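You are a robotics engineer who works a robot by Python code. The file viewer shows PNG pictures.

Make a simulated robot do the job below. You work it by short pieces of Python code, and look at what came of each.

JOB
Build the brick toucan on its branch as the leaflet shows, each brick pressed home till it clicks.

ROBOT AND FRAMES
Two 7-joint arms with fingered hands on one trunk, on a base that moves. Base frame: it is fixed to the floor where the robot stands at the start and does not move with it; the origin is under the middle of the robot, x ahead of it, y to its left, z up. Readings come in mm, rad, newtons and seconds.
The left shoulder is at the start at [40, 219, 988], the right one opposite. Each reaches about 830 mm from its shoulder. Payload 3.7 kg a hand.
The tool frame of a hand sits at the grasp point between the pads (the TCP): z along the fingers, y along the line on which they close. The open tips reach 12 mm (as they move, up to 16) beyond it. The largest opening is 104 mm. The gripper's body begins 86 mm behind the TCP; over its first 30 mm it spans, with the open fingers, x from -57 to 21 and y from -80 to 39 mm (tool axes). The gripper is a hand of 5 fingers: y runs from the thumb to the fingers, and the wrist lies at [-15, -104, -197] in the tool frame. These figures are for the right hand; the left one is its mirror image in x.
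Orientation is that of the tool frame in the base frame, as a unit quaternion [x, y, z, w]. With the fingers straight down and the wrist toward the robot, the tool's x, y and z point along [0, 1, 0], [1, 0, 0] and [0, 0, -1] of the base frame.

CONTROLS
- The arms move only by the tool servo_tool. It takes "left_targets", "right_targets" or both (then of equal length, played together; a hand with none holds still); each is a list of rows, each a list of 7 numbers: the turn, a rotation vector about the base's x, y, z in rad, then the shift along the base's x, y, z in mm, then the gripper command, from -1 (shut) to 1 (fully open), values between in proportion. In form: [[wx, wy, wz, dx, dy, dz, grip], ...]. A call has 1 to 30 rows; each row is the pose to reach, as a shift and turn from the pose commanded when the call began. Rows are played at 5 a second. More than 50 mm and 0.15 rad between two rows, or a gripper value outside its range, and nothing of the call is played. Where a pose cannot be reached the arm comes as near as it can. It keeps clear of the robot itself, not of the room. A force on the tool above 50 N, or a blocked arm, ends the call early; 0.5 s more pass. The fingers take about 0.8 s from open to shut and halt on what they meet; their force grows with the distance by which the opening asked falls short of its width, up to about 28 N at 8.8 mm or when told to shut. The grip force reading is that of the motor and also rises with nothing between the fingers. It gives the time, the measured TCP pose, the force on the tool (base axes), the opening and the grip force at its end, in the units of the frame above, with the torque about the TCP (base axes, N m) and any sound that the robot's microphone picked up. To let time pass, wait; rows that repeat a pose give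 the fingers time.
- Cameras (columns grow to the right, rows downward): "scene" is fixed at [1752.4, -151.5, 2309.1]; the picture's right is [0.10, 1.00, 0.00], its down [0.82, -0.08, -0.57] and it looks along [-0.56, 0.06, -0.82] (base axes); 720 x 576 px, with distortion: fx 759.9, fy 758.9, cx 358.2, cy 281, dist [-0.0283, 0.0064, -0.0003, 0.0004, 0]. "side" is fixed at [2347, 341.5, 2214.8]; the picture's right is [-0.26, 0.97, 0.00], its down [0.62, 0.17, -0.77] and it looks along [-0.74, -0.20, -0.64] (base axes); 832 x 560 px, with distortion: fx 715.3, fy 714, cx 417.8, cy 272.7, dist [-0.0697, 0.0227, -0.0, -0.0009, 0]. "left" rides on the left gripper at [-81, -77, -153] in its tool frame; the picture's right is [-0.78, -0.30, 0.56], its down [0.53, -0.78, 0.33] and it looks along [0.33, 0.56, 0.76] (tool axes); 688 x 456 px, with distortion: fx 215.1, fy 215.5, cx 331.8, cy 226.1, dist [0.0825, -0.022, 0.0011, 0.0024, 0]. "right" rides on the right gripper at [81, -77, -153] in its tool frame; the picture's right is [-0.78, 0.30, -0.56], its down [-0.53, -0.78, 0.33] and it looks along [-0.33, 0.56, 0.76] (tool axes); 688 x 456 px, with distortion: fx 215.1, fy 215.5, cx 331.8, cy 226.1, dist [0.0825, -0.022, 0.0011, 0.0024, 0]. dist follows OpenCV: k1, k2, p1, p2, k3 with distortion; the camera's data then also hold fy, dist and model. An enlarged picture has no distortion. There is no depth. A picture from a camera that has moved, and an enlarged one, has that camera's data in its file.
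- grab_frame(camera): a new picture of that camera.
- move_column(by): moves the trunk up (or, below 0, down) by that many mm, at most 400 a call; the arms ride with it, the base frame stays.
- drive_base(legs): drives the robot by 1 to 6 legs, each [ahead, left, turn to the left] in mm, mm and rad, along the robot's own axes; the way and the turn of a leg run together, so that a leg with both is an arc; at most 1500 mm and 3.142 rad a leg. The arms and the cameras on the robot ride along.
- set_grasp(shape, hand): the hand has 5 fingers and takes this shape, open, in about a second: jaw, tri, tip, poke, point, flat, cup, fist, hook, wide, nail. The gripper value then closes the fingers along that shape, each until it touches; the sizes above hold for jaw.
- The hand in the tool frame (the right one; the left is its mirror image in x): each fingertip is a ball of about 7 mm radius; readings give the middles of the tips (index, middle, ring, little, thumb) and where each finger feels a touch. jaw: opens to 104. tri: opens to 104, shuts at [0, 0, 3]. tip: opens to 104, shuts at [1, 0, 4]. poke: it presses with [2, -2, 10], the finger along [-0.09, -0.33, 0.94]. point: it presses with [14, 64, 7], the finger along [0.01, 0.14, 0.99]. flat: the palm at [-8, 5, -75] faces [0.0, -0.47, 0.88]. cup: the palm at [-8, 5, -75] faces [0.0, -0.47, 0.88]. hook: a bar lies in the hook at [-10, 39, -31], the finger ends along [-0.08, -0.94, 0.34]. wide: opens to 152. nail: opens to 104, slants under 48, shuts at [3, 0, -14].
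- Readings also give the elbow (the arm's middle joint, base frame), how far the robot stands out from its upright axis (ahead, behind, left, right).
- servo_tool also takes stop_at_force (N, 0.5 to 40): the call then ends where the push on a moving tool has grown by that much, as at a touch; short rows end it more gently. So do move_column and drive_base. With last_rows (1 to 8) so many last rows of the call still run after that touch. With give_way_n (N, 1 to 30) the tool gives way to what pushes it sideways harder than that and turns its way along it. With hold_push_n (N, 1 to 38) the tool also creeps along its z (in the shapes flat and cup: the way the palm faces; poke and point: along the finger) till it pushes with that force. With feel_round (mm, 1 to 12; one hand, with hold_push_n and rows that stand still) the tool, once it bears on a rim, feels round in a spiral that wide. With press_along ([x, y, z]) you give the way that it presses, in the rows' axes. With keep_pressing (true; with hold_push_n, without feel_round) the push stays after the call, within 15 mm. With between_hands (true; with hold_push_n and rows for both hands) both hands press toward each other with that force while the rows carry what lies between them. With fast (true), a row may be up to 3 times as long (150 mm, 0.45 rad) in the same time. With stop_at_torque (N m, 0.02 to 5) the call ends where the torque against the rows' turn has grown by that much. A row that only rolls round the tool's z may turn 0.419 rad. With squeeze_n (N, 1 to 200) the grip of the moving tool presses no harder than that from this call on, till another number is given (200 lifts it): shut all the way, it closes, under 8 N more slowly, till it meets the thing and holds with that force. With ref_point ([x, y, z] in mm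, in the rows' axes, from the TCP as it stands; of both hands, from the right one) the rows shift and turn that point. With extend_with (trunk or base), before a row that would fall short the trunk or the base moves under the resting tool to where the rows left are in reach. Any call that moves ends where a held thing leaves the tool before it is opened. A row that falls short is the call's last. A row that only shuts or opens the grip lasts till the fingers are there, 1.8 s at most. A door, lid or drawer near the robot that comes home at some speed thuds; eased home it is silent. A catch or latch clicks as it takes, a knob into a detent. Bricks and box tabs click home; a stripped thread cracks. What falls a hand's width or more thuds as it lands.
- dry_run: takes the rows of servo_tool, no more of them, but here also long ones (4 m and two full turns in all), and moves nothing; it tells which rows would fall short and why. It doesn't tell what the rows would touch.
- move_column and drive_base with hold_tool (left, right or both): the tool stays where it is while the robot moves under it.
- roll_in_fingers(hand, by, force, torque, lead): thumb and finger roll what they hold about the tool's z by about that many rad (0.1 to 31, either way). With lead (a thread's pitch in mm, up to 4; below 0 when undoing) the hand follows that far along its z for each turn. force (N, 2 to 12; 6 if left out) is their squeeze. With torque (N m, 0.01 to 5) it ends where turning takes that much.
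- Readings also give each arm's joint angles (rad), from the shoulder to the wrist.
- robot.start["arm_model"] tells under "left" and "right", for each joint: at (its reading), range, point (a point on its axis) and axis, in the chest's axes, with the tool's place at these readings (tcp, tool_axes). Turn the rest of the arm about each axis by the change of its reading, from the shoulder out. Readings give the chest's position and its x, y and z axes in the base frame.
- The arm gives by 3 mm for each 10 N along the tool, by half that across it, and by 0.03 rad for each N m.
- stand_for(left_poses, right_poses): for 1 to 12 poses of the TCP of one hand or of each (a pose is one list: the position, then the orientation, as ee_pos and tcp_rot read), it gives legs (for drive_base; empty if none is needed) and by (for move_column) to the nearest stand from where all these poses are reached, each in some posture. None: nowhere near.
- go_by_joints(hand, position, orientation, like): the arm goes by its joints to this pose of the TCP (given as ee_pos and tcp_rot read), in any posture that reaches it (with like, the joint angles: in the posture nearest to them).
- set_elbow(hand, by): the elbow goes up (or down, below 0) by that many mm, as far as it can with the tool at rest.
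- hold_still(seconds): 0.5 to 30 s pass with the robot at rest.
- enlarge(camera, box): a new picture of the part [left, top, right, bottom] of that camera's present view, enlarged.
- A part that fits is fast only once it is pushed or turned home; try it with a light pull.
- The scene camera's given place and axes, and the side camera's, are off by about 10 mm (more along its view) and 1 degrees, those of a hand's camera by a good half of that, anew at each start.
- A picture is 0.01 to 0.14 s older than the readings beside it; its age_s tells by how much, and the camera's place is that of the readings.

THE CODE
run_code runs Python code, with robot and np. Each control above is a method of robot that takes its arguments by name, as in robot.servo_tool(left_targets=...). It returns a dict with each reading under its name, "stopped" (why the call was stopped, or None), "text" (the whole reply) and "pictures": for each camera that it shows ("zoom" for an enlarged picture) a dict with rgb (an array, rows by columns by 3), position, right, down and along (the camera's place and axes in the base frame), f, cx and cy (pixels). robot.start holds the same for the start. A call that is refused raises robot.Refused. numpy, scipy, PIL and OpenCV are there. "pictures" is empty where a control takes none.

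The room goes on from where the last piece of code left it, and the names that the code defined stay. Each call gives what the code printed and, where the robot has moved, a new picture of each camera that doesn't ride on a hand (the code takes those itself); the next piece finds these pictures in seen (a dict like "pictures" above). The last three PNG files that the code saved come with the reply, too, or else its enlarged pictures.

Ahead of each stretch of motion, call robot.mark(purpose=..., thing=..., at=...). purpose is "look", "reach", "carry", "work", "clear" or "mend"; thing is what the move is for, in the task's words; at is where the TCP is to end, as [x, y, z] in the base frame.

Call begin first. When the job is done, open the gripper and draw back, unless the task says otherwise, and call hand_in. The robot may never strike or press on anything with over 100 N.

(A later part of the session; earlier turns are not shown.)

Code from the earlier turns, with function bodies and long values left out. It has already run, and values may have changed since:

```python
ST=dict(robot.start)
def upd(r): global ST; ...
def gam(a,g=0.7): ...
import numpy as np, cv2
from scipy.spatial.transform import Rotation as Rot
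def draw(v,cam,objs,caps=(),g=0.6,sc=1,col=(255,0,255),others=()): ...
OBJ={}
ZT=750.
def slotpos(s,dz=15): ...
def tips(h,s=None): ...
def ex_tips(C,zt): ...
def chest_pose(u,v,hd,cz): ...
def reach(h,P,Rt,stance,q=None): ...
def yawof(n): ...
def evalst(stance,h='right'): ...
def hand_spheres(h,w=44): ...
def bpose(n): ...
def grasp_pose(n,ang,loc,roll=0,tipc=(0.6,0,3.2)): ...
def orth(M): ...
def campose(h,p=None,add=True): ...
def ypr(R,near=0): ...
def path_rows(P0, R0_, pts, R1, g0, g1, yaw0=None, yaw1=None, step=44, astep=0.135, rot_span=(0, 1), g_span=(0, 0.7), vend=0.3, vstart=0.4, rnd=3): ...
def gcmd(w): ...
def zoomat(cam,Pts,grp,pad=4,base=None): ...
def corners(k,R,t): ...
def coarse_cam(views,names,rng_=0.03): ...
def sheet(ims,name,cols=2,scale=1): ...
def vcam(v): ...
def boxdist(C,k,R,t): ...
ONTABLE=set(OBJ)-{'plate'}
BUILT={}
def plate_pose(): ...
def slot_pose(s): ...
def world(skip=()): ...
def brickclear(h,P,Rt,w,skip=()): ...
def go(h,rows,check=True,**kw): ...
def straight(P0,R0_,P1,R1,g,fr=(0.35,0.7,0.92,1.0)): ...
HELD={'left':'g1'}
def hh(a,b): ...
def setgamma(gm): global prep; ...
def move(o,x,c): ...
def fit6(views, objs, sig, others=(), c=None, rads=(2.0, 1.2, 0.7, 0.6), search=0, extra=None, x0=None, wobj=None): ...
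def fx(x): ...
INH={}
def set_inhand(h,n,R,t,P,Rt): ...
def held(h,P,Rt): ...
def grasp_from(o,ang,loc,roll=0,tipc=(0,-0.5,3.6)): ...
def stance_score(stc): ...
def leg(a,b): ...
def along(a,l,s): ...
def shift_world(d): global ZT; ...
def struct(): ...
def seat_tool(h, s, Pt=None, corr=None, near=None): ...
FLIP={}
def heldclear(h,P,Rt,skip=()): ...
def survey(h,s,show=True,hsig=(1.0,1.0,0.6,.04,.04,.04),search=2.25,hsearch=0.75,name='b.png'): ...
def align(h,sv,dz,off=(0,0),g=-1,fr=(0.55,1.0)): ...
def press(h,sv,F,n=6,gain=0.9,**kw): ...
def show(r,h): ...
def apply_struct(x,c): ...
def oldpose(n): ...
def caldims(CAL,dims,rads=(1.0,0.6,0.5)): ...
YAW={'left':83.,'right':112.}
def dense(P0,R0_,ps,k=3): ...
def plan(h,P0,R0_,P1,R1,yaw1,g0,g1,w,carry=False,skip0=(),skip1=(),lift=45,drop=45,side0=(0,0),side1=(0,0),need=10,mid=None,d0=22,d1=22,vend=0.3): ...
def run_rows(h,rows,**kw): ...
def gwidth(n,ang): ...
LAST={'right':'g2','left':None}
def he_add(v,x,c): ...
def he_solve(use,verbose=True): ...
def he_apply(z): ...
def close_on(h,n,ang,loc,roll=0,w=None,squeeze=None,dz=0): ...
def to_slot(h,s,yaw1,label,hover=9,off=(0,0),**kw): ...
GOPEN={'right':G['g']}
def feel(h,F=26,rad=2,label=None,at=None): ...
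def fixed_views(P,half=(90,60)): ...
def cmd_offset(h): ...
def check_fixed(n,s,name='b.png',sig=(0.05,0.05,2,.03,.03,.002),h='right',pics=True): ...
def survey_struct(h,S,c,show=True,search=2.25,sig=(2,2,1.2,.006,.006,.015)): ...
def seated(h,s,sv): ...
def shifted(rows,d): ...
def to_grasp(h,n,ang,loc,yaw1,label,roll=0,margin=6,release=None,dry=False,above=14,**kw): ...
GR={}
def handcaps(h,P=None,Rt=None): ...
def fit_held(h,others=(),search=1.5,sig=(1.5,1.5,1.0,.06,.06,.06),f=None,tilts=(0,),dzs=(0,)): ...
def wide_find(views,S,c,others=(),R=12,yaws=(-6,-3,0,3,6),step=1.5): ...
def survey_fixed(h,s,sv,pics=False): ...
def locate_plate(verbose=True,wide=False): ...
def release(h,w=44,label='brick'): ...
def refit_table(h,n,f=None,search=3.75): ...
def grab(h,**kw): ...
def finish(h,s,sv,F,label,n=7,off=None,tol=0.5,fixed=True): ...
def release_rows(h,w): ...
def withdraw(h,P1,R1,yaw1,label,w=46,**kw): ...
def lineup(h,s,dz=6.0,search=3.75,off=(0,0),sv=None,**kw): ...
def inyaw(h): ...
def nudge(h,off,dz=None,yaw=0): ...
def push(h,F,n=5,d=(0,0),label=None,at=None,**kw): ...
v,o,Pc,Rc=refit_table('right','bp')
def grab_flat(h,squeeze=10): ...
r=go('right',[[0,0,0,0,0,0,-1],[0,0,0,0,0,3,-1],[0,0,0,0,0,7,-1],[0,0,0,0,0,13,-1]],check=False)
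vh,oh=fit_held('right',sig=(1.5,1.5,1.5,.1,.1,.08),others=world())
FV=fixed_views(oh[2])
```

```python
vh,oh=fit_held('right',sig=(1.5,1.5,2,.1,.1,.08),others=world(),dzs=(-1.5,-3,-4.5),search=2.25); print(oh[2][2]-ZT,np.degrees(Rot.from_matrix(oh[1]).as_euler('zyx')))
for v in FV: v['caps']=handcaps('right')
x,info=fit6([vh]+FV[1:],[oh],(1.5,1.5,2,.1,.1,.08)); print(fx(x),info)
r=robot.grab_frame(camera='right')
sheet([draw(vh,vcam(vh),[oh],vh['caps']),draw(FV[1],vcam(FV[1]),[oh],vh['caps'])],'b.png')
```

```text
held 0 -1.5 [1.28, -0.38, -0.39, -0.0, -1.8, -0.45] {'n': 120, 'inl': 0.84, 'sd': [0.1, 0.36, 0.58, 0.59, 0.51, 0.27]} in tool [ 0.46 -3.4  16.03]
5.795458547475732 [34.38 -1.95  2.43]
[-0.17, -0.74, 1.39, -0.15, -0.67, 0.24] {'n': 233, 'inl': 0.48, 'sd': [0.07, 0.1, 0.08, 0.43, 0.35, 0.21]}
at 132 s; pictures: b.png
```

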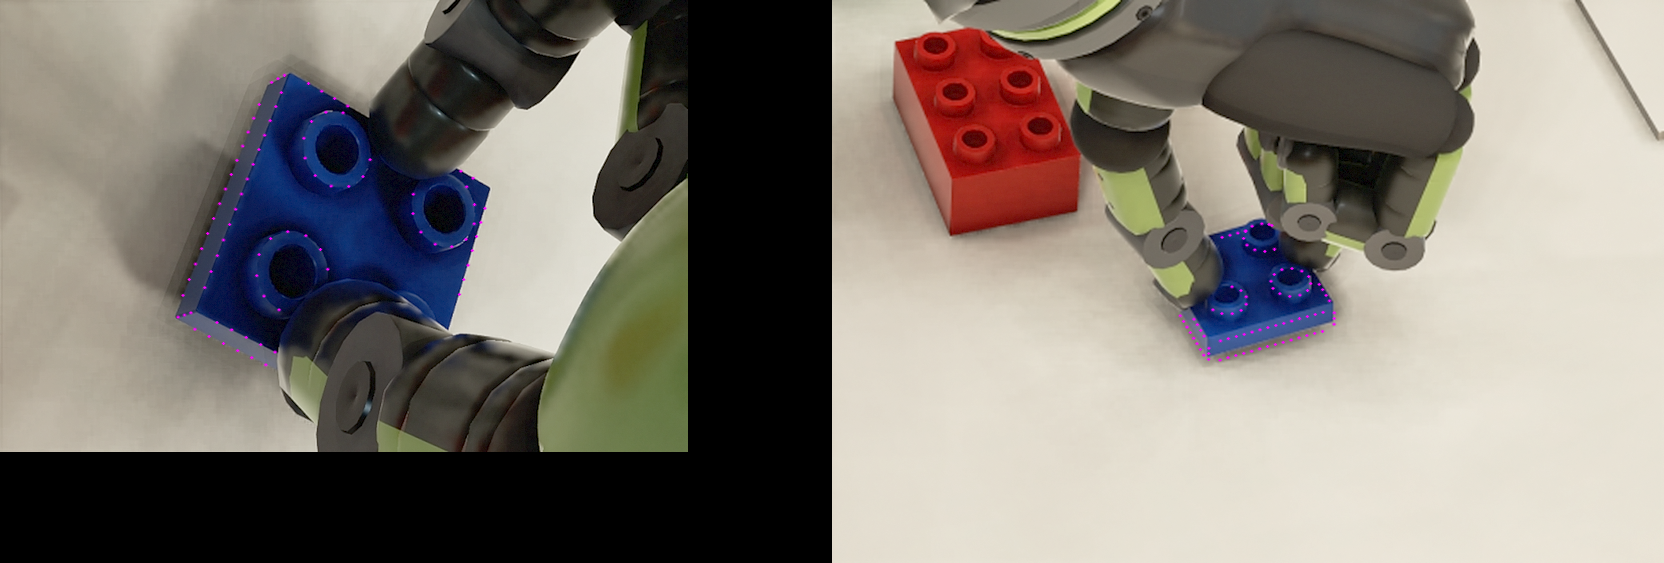

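```python
to_slot('right','bp',209,'blue 2x2 plate (step 5)',hover=11,lift=45,drop=35)
print(ST['right_width'],ST['right_fingertips'],ST.get('right_touch'))
sv=survey('right','bp',search=3,hsearch=1.5)
```

```text
seat tool [697.76  -5.48 819.66] [208.08   0.89   3.04] finger room at seat 1.3
plan rows 14 extra 0 clear [31, 27, 36, 42, 48, 53, 57, 61, 60, 49, 32, 31, 19, 7] leaf 78 other hand 367
t 135.2 stop: None | pos [694.2, -6.2, 832.0] F [0.3, -1.3, 0.5] T [-0.03, 0.02, -0.03] w 19.0 ff 10.0 {}
[1.349, 0.335, -0.974, 1.11, 1.714, -1.641, -0.974]
19.0 [[1.4, 13.1, 3.0], [-8.9, -3.2, -58.1], [-25.1, -3.9, -64.6], [-37.5, -5.1, -70.5], [-0.4, -16.9, 2.3]] [[-4.1, 14.0, 10.1], None, None, None, [-5.6, -17.2, 10.4]]
held 0 0 [-0.3, -0.44, -0.12, 0.04, -0.63, 0.65] {'n': 120, 'inl': 0.77, 'sd': [0.23, 0.1, 0.41, 0.51, 0.54, 0.3]} in tool [ 0.72 -3.07 16.12]
struct [-0.5, 0.4, 0.13, -0.18, 0.19, 0.02] {'n': 1880, 'inl': 0.83, 'sd': [0.04, 0.03, 0.09, 0.04, 0.03, 0.03]} 
 brick off seat (plate XYZ) [-3.7  -0.14 11.57] turn [-0.16 -0.48  0.41]
at 135 s; pictures: scene, side, b.png
```

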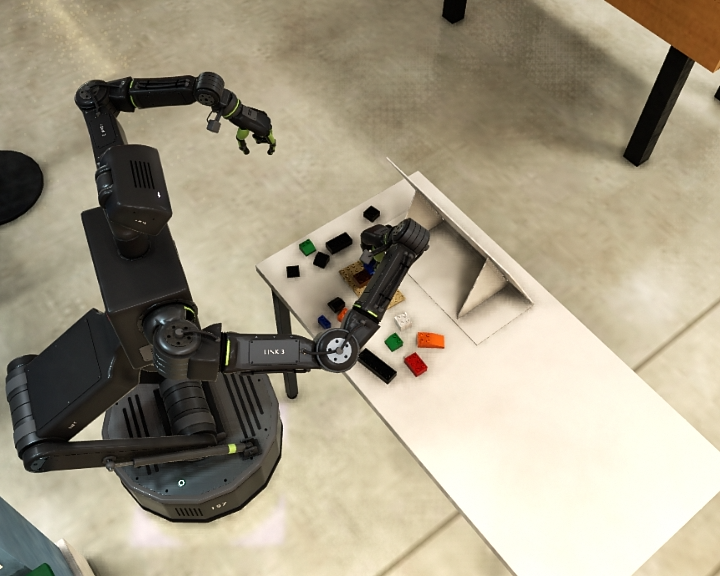

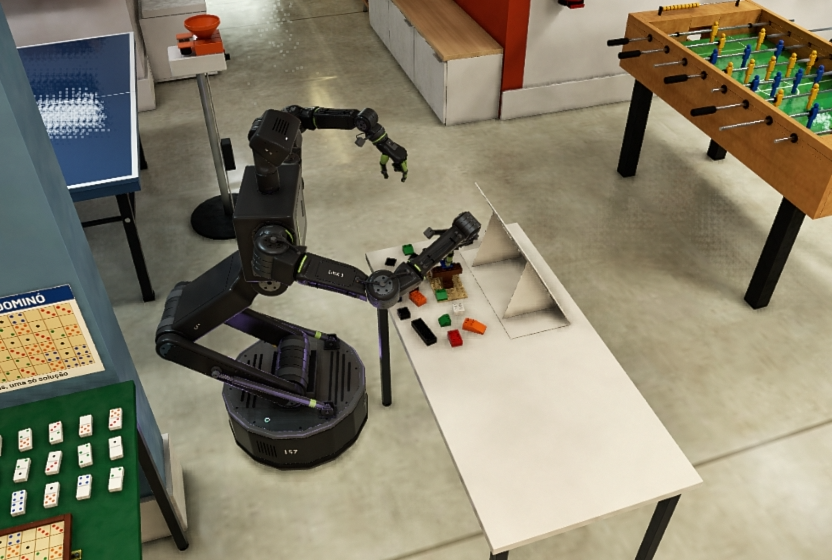

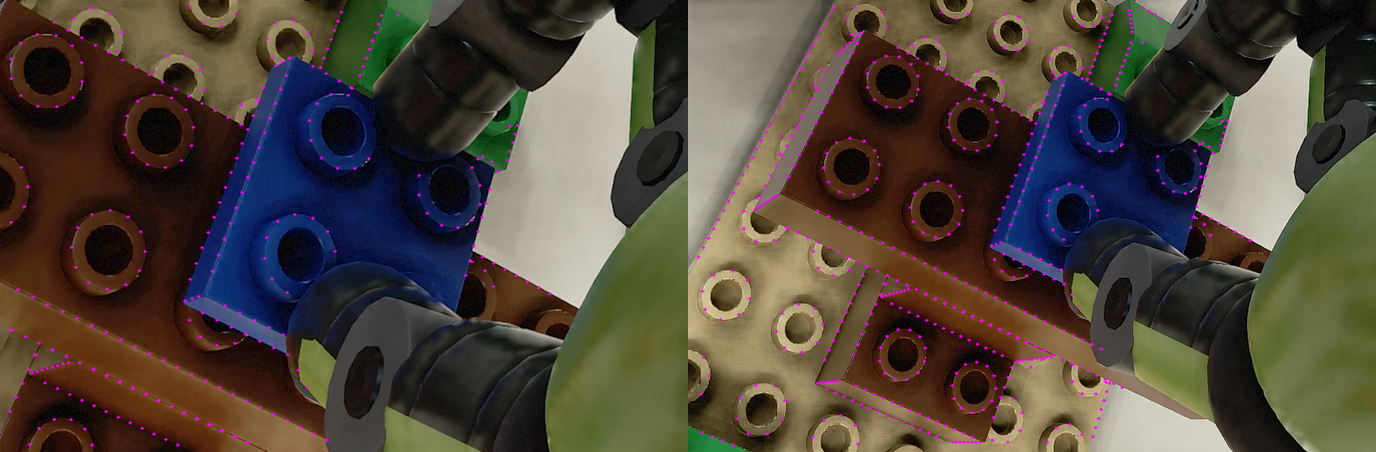

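```python
sv=lineup('right','bp',sv=sv)
```

```text
t 135.9 stop: None | pos [699.4, -5.3, 826.7] F [-0.1, 0.0, -0.8] T [0.0, -0.02, 0.03] w 19.0 ff 9.7 {}
held 0 0 [0.04, -0.02, 0.02, 0.3, -0.01, -0.07] {'n': 119, 'inl': 0.78, 'sd': [0.23, 0.1, 0.41, 0.51, 0.58, 0.31]} in tool [ 0.7  -3.12 16.1 ]
struct [1.84, -0.2, 0.22, -0.13, 0.09, -0.04] {'n': 1844, 'inl': 0.81, 'sd': [0.04, 0.03, 0.09, 0.04, 0.04, 0.02]} 
 brick off seat (plate XYZ) [ 0.48 -0.88  6.21] turn [ 0.38 -0.24 -0.14]
at 136 s; pictures: scene, side, b.png
```

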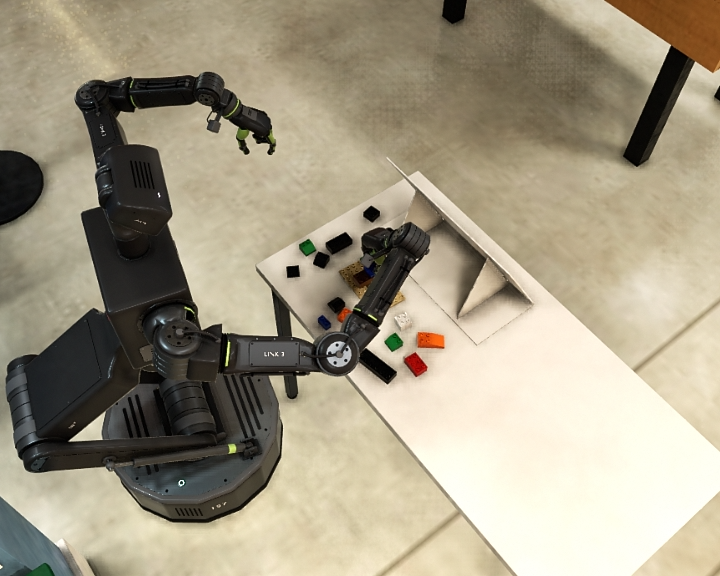

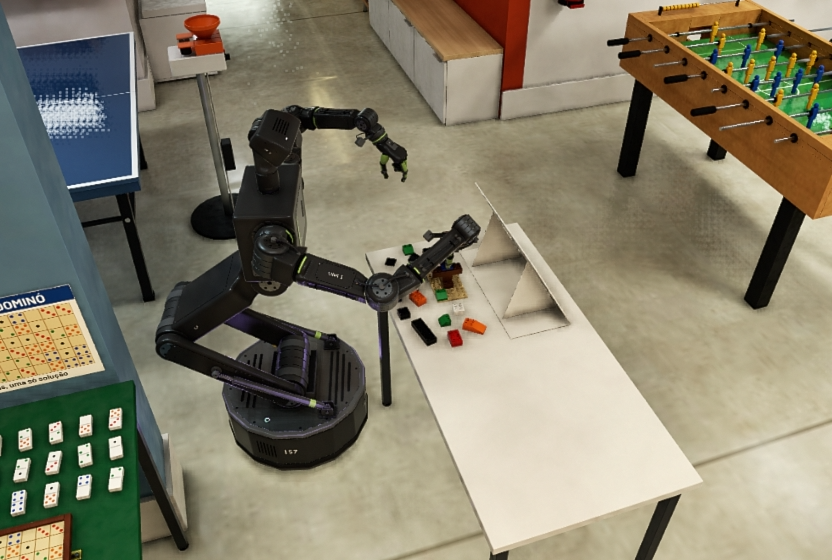

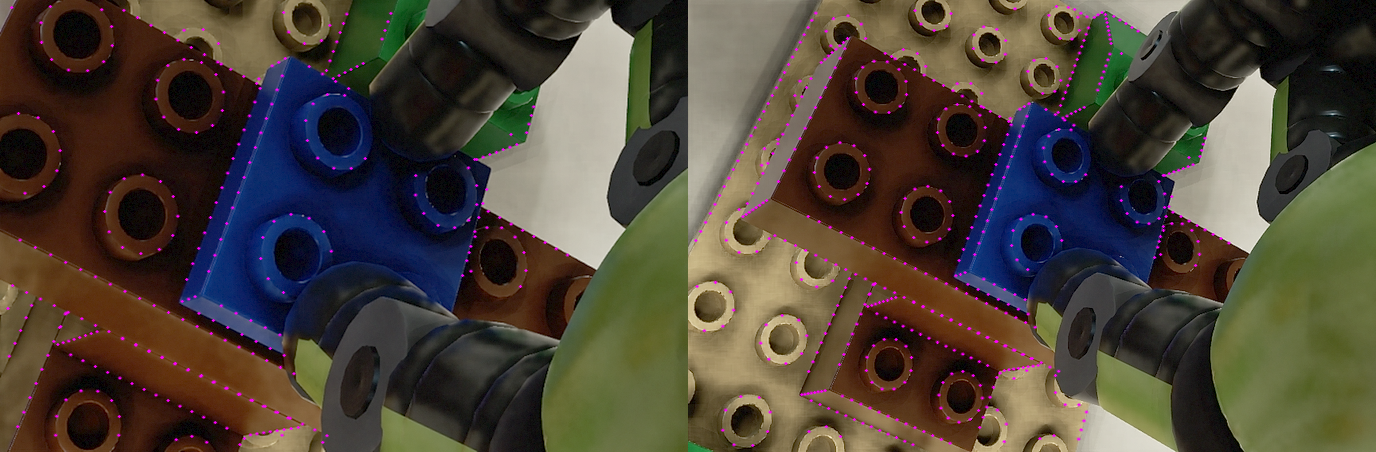

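```python
def settle(h,s,sv,tol=0.6,ytol=1.5,tries=2,gain=0.75):
    for i in range(tries):
        if np.hypot(*sv['off'][:2])<=tol and abs(sv['ang'][2])<=ytol: break
        nudge(h,sv['off']*[gain,gain,1],dz=min(0.2,5.0-sv['off'][2]),yaw=sv['ang'][2] if abs(sv['ang'][2])>0.8 else 0)
        sv=survey(h,s,search=1.5,hsearch=0.75); tol=0.8
    return sv
def home(h,s,sv,F,label,n=7,**kw):
    assert np.hypot(*sv['off'][:2])<1.0 and abs(sv['ang'][2])<2.5,'not lined up'
    r=push(h,F,n,label=label,at=sv['Ps'],**kw); print(r.get(h+'_touch'))
    sv=survey(h,s,search=1.5,hsig=(1.5,1.5,2.5,.06,.06,.06),hsearch=1.5); sv['click']='click' in str(r.get('heard')); return sv
sv=settle('right','bp',sv)
sv=home('right','bp',sv,15,'blue 2x2 plate (step 5)')
```

```text
t 136.5 stop: None | pos [698.8, -4.1, 824.0] F [0.0, 0.2, -0.1] T [0.0, -0.02, -0.02] w 19.0 ff 9.8 {}
held 0 0 [0.03, -0.03, 0.02, 0.03, -0.0, 0.03] {'n': 119, 'inl': 0.78, 'sd': [0.23, 0.1, 0.41, 0.51, 0.56, 0.29]} in tool [ 0.73 -3.14 16.08]
struct [2.78, -0.71, -0.33, -0.12, 0.11, -0.04] {'n': 1813, 'inl': 0.8, 'sd': [0.04, 0.03, 0.1, 0.04, 0.04, 0.03]} 
 brick off seat (plate XYZ) [0.2  0.35 5.3 ] turn [ 0.39 -0.31 -0.1 ]
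t 138.0 stop: None | pos [697.6, -4.5, 819.6] F [1.0, 0.2, 15.2] T [0.04, -0.02, 0.01] w 19.9 ff 10.2 {'heard': 'click'}
['heard: click'] [0.48, 0.39, 10.16] [1.4, 13.1, 3.0] [0.4, -18.4, 2.3]
[[-3.0, 12.9, 10.1], None, None, None, [-3.1, -17.5, 10.3]]
held 0 0 [0.84, 0.5, 0.57, -0.1, -0.16, -0.04] {'n': 123, 'inl': 0.73, 'sd': [0.35, 0.13, 0.62, 0.52, 0.62, 0.27]} in tool [ 0.73 -4.14 15.51]
struct [0.3, 1.17, 0.75, -0.12, 0.08, -0.04] {'n': 1884, 'inl': 0.79, 'sd': [0.04, 0.03, 0.09, 0.04, 0.04, 0.02]} 
 brick off seat (plate XYZ) [ 0.23 -0.06  0.45] turn [ 0.69 -0.23 -0.12]
at 138 s; pictures: scene, side, b.png
```

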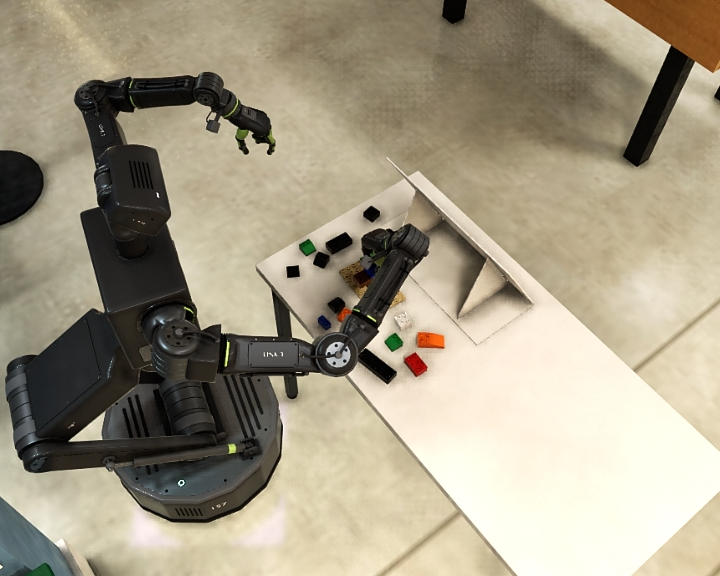

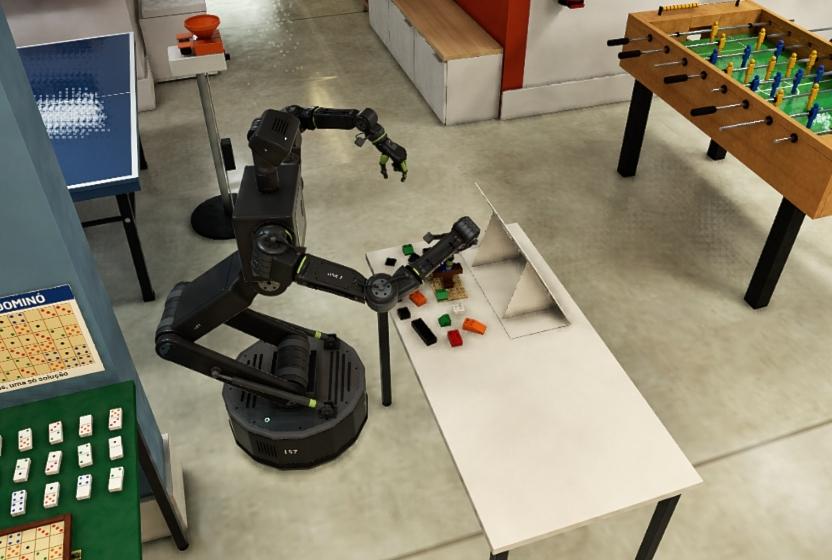

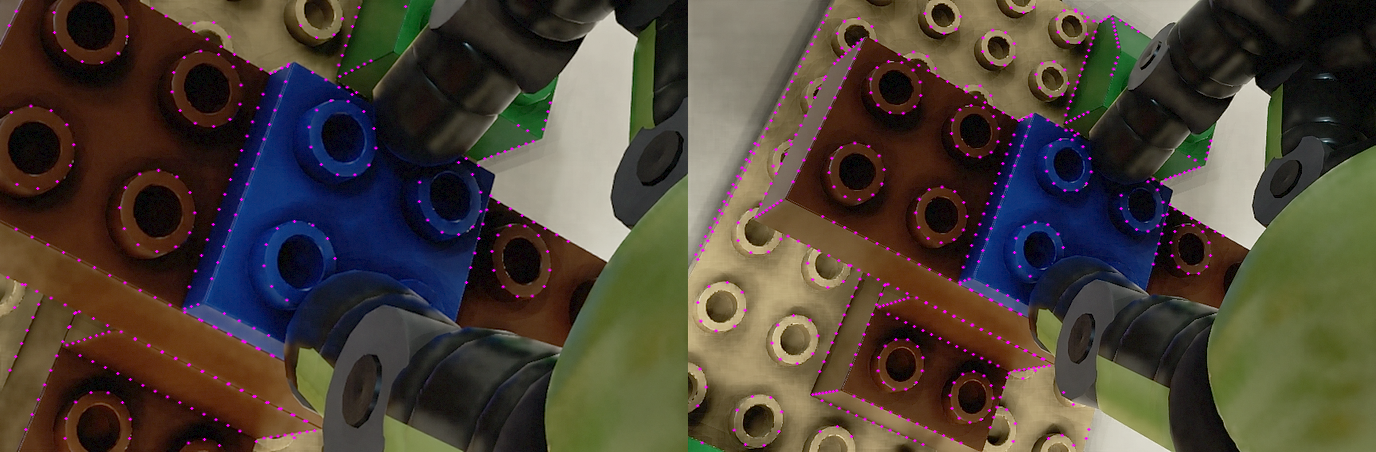

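```python
seated('right','bp',sv)
_ts=to_slot
def to_slot(h,s,yaw1,label,hover=10,off=(0,0),**kw):
    P0,R0_=campose(h); best=None
    k=INH[h][0]; syms=[0] if k[0]=='s' else ([0,90,180,270] if k[1]==k[2] else [0,180])
    for fl in syms:
        FLIP[s]=fl; Ps,Rs=seat_tool(h,s); e=abs(ypr(Rs,yaw1)[0]-yaw1)
        if best is None or e<best[0]: best=(e,fl)
    FLIP[s]=best[1]; assert best[0]<20,best
    Ps,Rs=seat_tool(h,s); Ph=Ps+plate_pose()[1]@np.array([off[0],off[1],hover]); w=ST[h+'_width']+4
    print('seat tool',Ps,ypr(Rs,yaw1),'finger room at seat',round(brickclear(h,Ps,Rs,w),1))
    rows,ps=plan(h,P0,R0_,Ph,Rs,yaw1,-1,-1,w,carry=True,**kw); co=cmd_offset(h).mean(0); rows=shifted(rows,-co*(1 if np.linalg.norm(co)>2 else 0.5))
    r=robot.dry_run(**{h+'_targets':rows})
    if 'every row is in reach' not in r['text']: raise RuntimeError(r['text'])
    robot.mark(purpose='carry',thing=label,at=[float(x) for x in Ps])
    r=run_rows(h,rows,check=False); YAW[h]=ypr(Rs,yaw1)[0]; print(r[h+'_joint angles'],r.get('heard'))
to_grasp('right','g4',-90,(-2.5,0,12.5),209,'green slope brick',release=44,lift=45,d0=25)
locate_plate()
vh,oh=grab('right',squeeze=20)
sheet([draw(vh,vcam(vh),[oh],vh['caps'])],'b.png',1)
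```

```text
g4 yaw 209.1 finger room 11.9
plan rows 8 extra 0 clear [25, 27, 22, 45, 41, 29, 23, 17] leaf 80 other hand 370
cmd offset [  0.77   0.22 -10.36]
t 140.6 stop: None | pos [874.0, 31.9, 769.9] F [0.1, 0.5, -0.4] T [0.03, 0.04, -0.01] w 43.8 ff 0.0 {}
[1.169, 0.705, -0.881, 1.182, 1.768, -1.716, -1.326] None
plate [0.16, -0.5, -0.6, 0.01, 0.08, -0.04] {'n': 2700, 'inl': 0.78, 'sd': [0.07, 0.03, 0.08, 0.03, 0.03, 0.03]} -> [701.26  -4.18] 28.62
g4 on table [2.35, -0.25, -0.33, 0.01, 0.03, -0.02] {'n': 152, 'inl': 0.8, 'sd': [0.16, 0.07, 0.24, 0.11, 0.11, 0.19]}
to go (tool axes) [-1.54  0.8  14.03]
t 143.6 stop: None | pos [870.3, 33.4, 756.1] F [0.0, -0.2, 1.6] T [-0.01, 0.02, -0.02] w 25.3 ff 19.5 {}
grasp error (tool axes) [-0.92  3.52 -0.22] [0.9, 19.2, 4.0] [0.0, -21.4, 3.3] [[0.5, 14.7, 4.4], None, None, None, [0.2, -16.0, 2.5]]
held 0 0 [-3.08, -0.19, -0.12, 0.21, 0.07, 1.08] {'n': 130, 'inl': 0.74, 'sd': [0.21, 0.07, 0.28, 0.4, 0.41, 0.29]} in tool [ 1.93 -1.28 16.45]
at 144 s; pictures: scene, side, b.png
```

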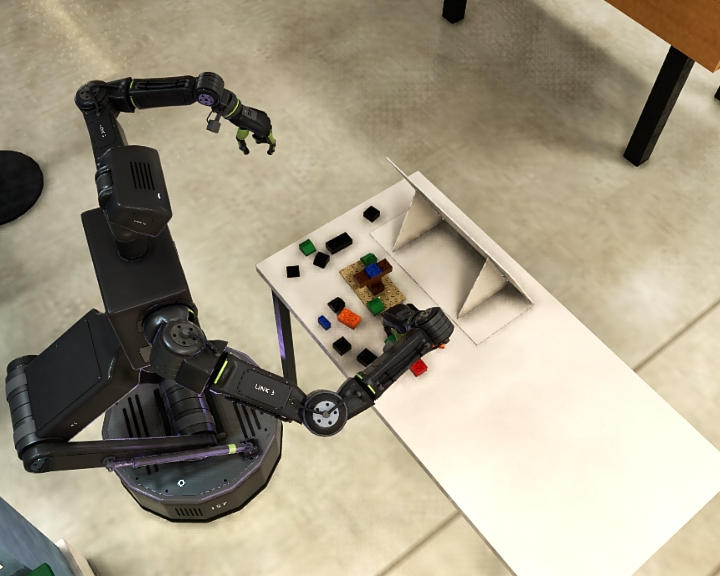

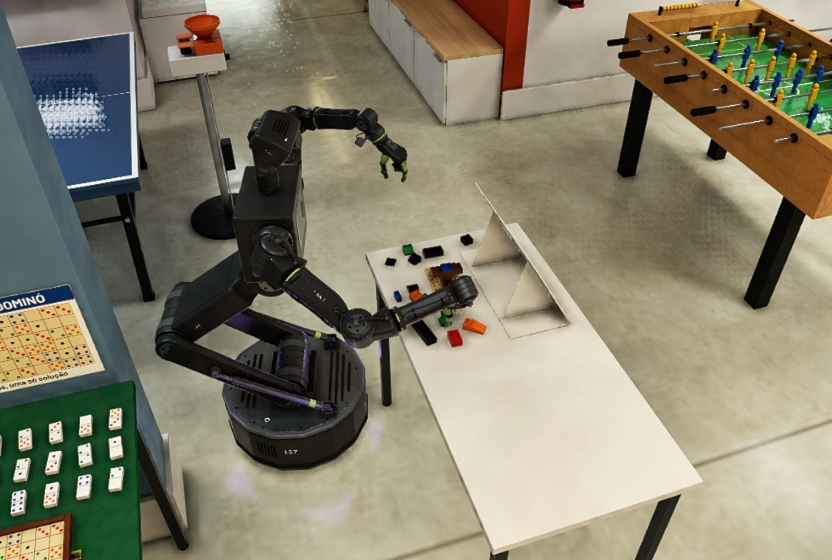

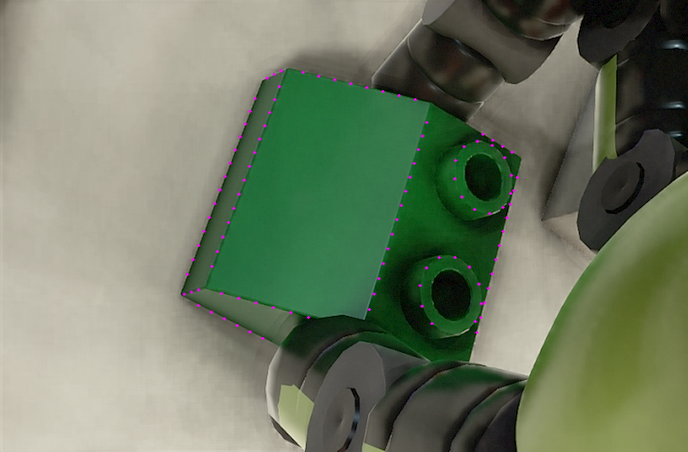

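```python
to_slot('right','gF',209,'green slope brick (step 5, front)',hover=13,off=(0,-2.5),lift=50)
sv=lineup('right','gF',dz=7.3,off=(0,-0.2))
```

```text
seat tool [714.49 -31.07 820.17] [207.39   0.08   0.35] finger room at seat 2.6
plan rows 8 extra 0 clear [20, 32, 46, 43, 31, 33, 14, 4] leaf 116 other hand 369
t 146.0 stop: None | pos [716.8, -31.1, 832.9] F [0.2, 0.0, 0.0] T [-0.01, -0.01, 0.01] w 25.2 ff 19.9 {}
[1.278, 0.454, -0.923, 1.37, 1.71, -1.606, -0.874] None
held 0 0 [-0.26, 0.02, -0.28, 0.18, -0.56, -0.35] {'n': 126, 'inl': 0.65, 'sd': [0.24, 0.09, 0.33, 0.44, 0.46, 0.35]} in tool [ 1.82 -1.18 16.71]
struct [0.49, -1.06, -0.41, -0.2, 0.09, 0.04] {'n': 1577, 'inl': 0.84, 'sd': [0.06, 0.05, 0.12, 0.05, 0.05, 0.03]} 
 brick off seat (plate XYZ) [ 0.17 -1.66 12.47] turn [ 0.29 -0.61 -0.12]
t 146.7 stop: None | pos [715.2, -30.1, 829.1] F [-1.3, -0.5, 0.0] T [0.0, 0.0, -0.02] w 25.5 ff 19.4 {}
held 0 0 [0.07, -0.33, -0.14, -0.49, -0.32, -1.1] {'n': 124, 'inl': 0.7, 'sd': [0.24, 0.08, 0.33, 0.47, 0.52, 0.38]} in tool [ 2.3  -1.07 16.83]
struct [1.14, 2.74, -0.02, -0.04, 0.15, 0.02] {'n': 1542, 'inl': 0.8, 'sd': [0.06, 0.05, 0.12, 0.05, 0.06, 0.03]} 
 brick off seat (plate XYZ) [ 0.89 -0.87  7.74] turn [-0.79 -0.39 -1.21]
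at 147 s; pictures: scene, side, b.png
```

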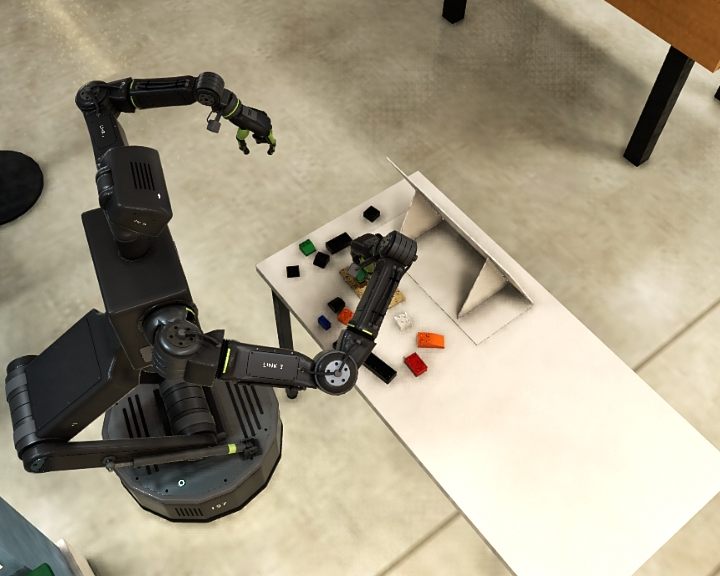

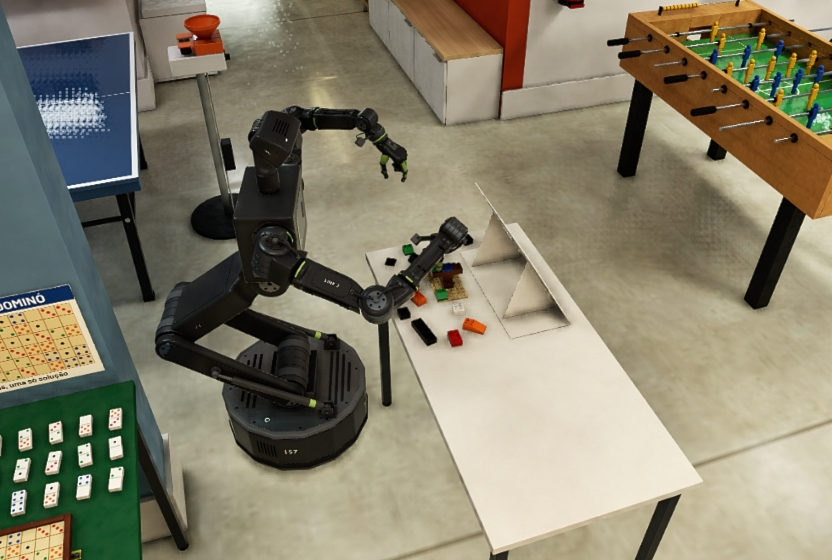

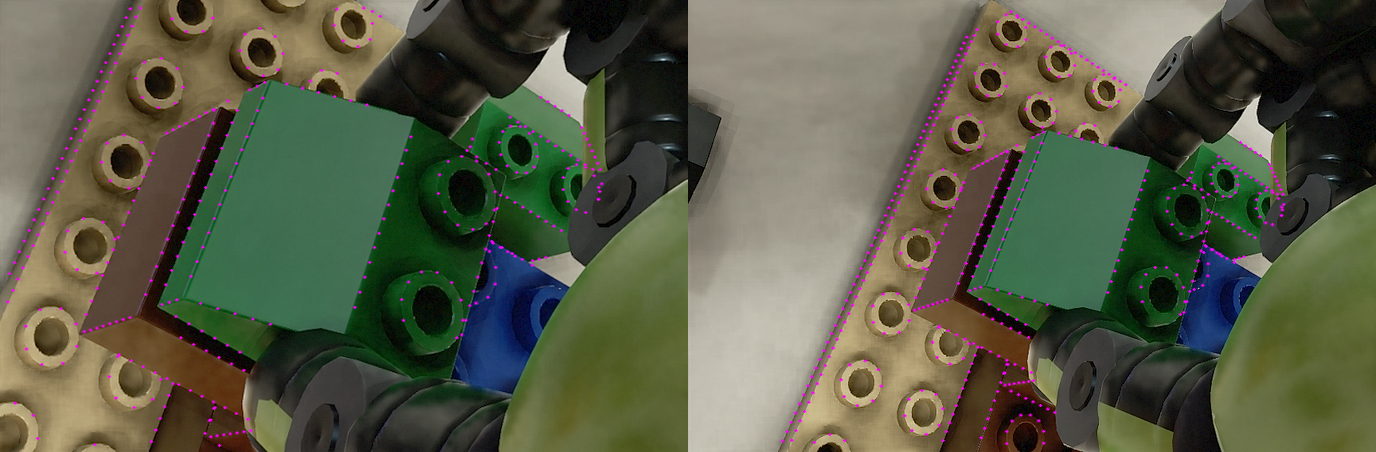

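```python
nudge('right',(0.55,-0.5,0),dz=-2.2,yaw=-0.9)
sv=survey('right','gF',search=1.5,hsearch=0.75)
def sink(h,d,n=3,F=16,**kw):
    rows=[[0,0,0,0,0,float(-d*(i+1)/n),-1] for i in range(n)]+[[0,0,0,0,0,float(-d),-1]]
    r=upd(robot.servo_tool(**{h+'_targets':rows},stop_at_force=F,**kw)); show(r,h); return r
def tilt_of(names,sv):
    S=struct(); Rp=plate_pose()[1]; out=[]
    up=[(OBJ[n]['kind'],*slot_pose(BUILT[n])) for n in names]; lo=[o for o in S if not any(np.allclose(o[2],u[2]) and o[0]==u[0] for u in up)]
    x,i=fit6(sv['views'][1:],lo,(2,2,1.2,.006,.006,.015),up+[sv['oh']],c=sv['c'],x0=sv['x']); up=[move(o,x,sv['c']) for o in up]
    x2,i2=fit6(sv['views'],up,(.1,.1,1,.03,.03,.003),[move(o,x,sv['c']) for o in lo]+[sv['oh']]); print('upper part',names,fx(np.r_[Rp.T@x2[:3],Rp.T@x2[3:]]),i2)
tilt_of(['n26','bp'],sv)
if np.hypot(*(sv['off'][:2]-[0.3,-0.2]))<0.8:
    robot.mark(purpose='work',thing='green slope brick (step 5, front): press home',at=[float(x) for x in sv['Ps']])
    r=sink('right',sv['off'][2]-3.6+5.5)
    sv=survey('right','gF',search=1.5,hsig=(1.5,1.5,2.5,.06,.06,.06),hsearch=0.75); tilt_of(['n26','bp'],sv)
```

```text
t 147.3 stop: None | pos [714.2, -31.5, 828.6] F [0.3, -0.7, 0.3] T [0.01, -0.02, 0.02] w 25.4 ff 19.8 {}
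held 0 0 [0.0, -0.04, -0.06, -0.04, -0.11, -0.14] {'n': 122, 'inl': 0.65, 'sd': [0.24, 0.08, 0.33, 0.46, 0.51, 0.38]} in tool [ 2.35 -1.07 16.89]
struct [-0.69, 0.6, -0.79, -0.03, 0.1, -0.02] {'n': 1562, 'inl': 0.82, 'sd': [0.06, 0.05, 0.12, 0.05, 0.05, 0.03]} 
 brick off seat (plate XYZ) [-0.82 -0.1   5.99] turn [-0.68 -0.17 -0.57]
upper part ['n26', 'bp'] [0.05, 0.04, 0.42, 0.02, 0.16, 0.17] {'n': 232, 'inl': 0.77, 'sd': [0.09, 0.08, 0.23, 0.19, 0.25, 0.1]}
at 147 s; pictures: scene, side, b.png
```

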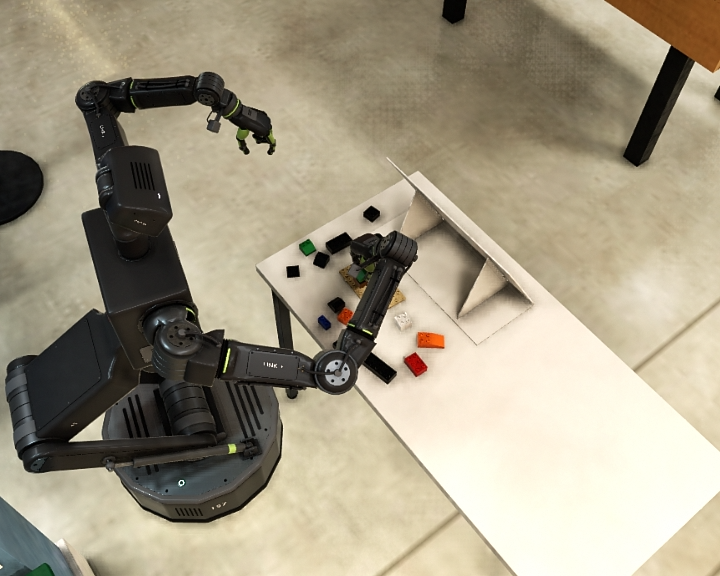

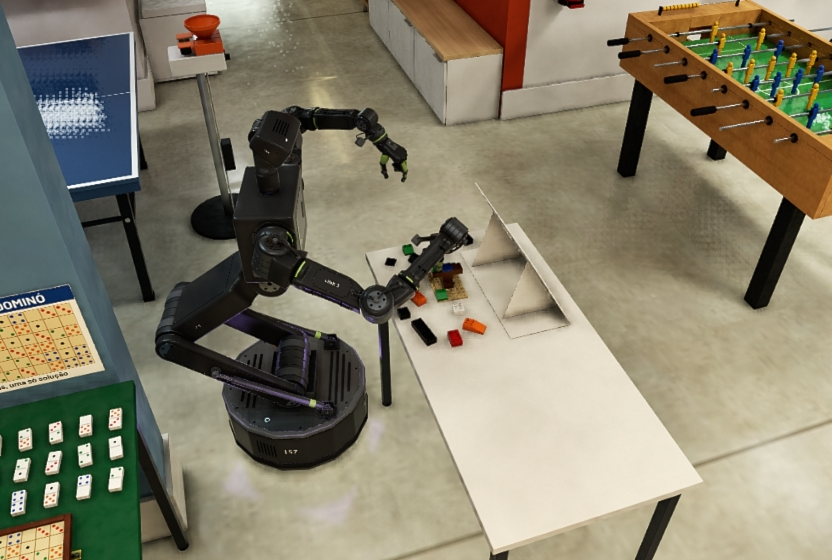

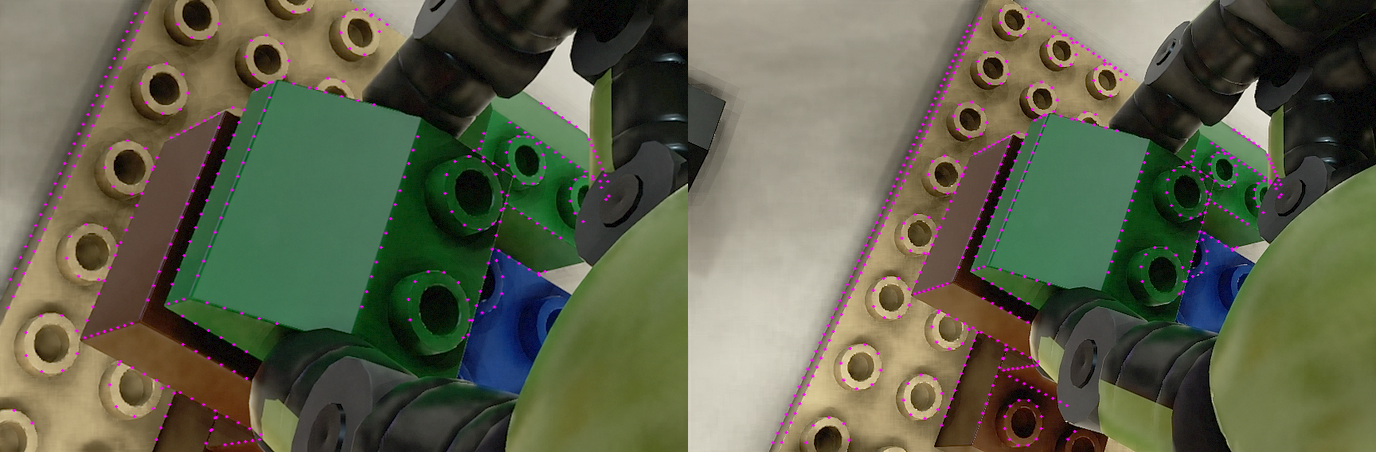

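```python
def slide_in(h,s,sv,bias=(0,0),F=3.0,gain=1.0,label=None):
    d=plate_pose()[1]@np.r_[-(sv['off'][:2]-bias)*gain,0]; yw=-np.radians(sv['ang'][2]) if abs(sv['ang'][2])>0.9 else 0
    if label: robot.mark(purpose='work',thing=label+': press home',at=[float(x) for x in sv['Ps']])
    rows=[[0,0,float(yw*min(1,a*1.5)),float(d[0]*a),float(d[1]*a),0,-1] for a in(0.5,1,1)]
    r=upd(robot.servo_tool(**{h+'_targets':rows},hold_push_n=F,press_along=[0,0,-1])); show(r,h)
    return survey(h,s,search=1.5,hsig=(1.5,1.5,1.5,.05,.05,.05),hsearch=0.75)
sv=slide_in('right','gF',sv,bias=(0.2,-0.15),label='green slope brick (step 5, front)')
```

```text
t 148.2 stop: None | pos [714.8, -29.0, 823.3] F [0.3, 0.7, 2.8] T [-0.02, 0.02, 0.03] w 25.5 ff 20.0 {}
[] None [0.9, 19.2, 4.0] [0.9, -20.6, 2.8]
held 0 0 [0.11, -0.02, 0.22, 0.1, -0.01, 0.23] {'n': 122, 'inl': 0.64, 'sd': [0.29, 0.09, 0.42, 0.51, 0.48, 0.39]} in tool [ 2.4  -1.18 16.66]
struct [2.03, 0.86, -0.93, -0.11, 0.06, 0.02] {'n': 1513, 'inl': 0.8, 'sd': [0.06, 0.05, 0.12, 0.05, 0.06, 0.03]} 
 brick off seat (plate XYZ) [0.05 0.1  3.24] turn [-0.55 -0.15 -0.35]
at 148 s; pictures: scene, side, b.png
```

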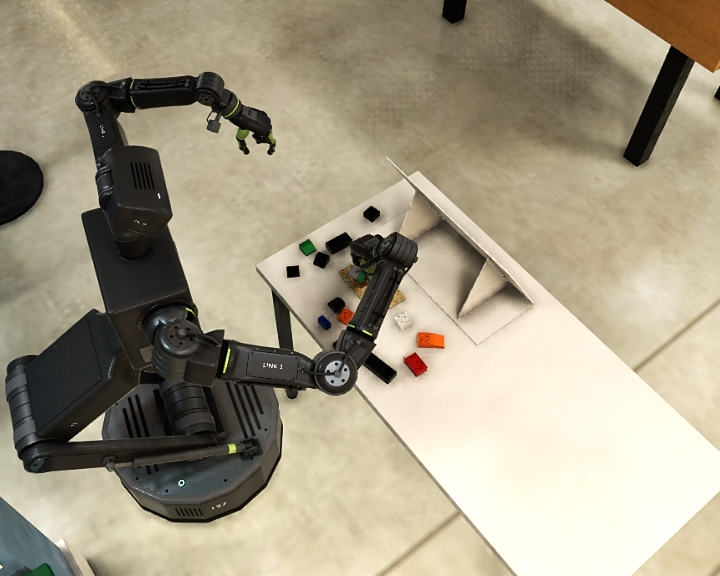

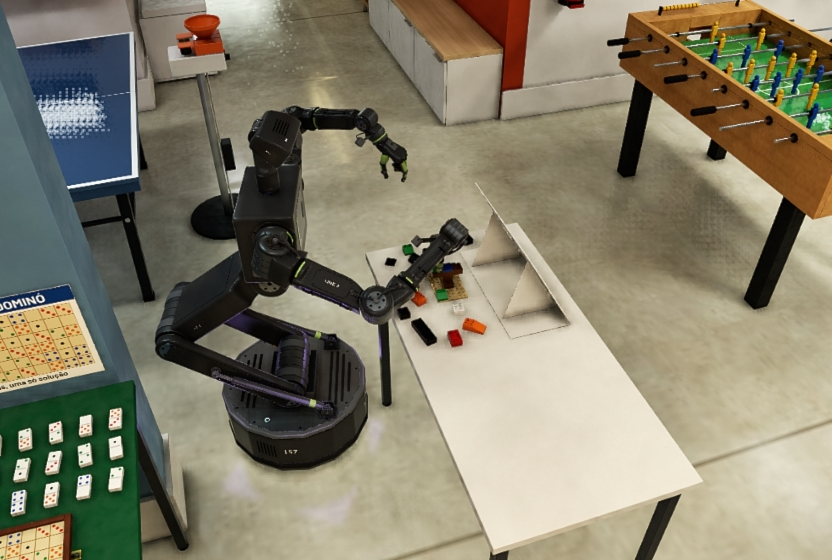

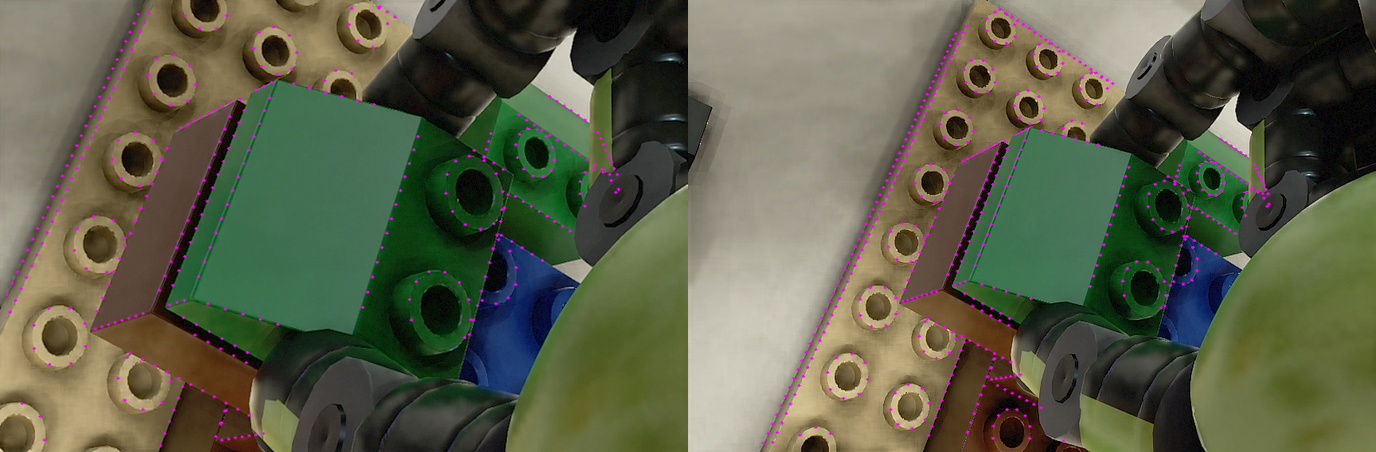

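```python
r=sink('right',8.7,n=3,F=13)
sv=survey('right','gF',search=1.5,hsig=(1.5,1.5,2.5,.06,.06,.06),hsearch=0.75); tilt_of(['n26','bp'],sv)
```

```text
t 149.1 stop: None | pos [715.3, -30.8, 820.2] F [1.2, 0.0, 10.4] T [0.01, -0.02, 0.03] w 25.4 ff 19.7 {}
[] None [0.9, 19.2, 4.0] [0.9, -20.6, 2.8]
held 0 0 [-0.68, 0.45, -0.23, -1.38, -0.63, 0.12] {'n': 124, 'inl': 0.49, 'sd': [0.33, 0.11, 0.44, 0.56, 0.5, 0.36]} in tool [ 2.03 -0.78 16.83]
struct [1.17, 0.97, -0.25, 0.12, 0.14, 0.11] {'n': 1501, 'inl': 0.78, 'sd': [0.06, 0.06, 0.12, 0.05, 0.06, 0.03]} 
 brick off seat (plate XYZ) [-0.58  0.21 -0.48] turn [-2.11  0.12 -0.22]
upper part ['n26', 'bp'] [0.01, -0.02, -0.23, 0.15, -1.42, 0.14] {'n': 251, 'inl': 0.49, 'sd': [0.1, 0.08, 0.26, 0.2, 0.28, 0.11]}
at 149 s; pictures: scene, side, b.png
```

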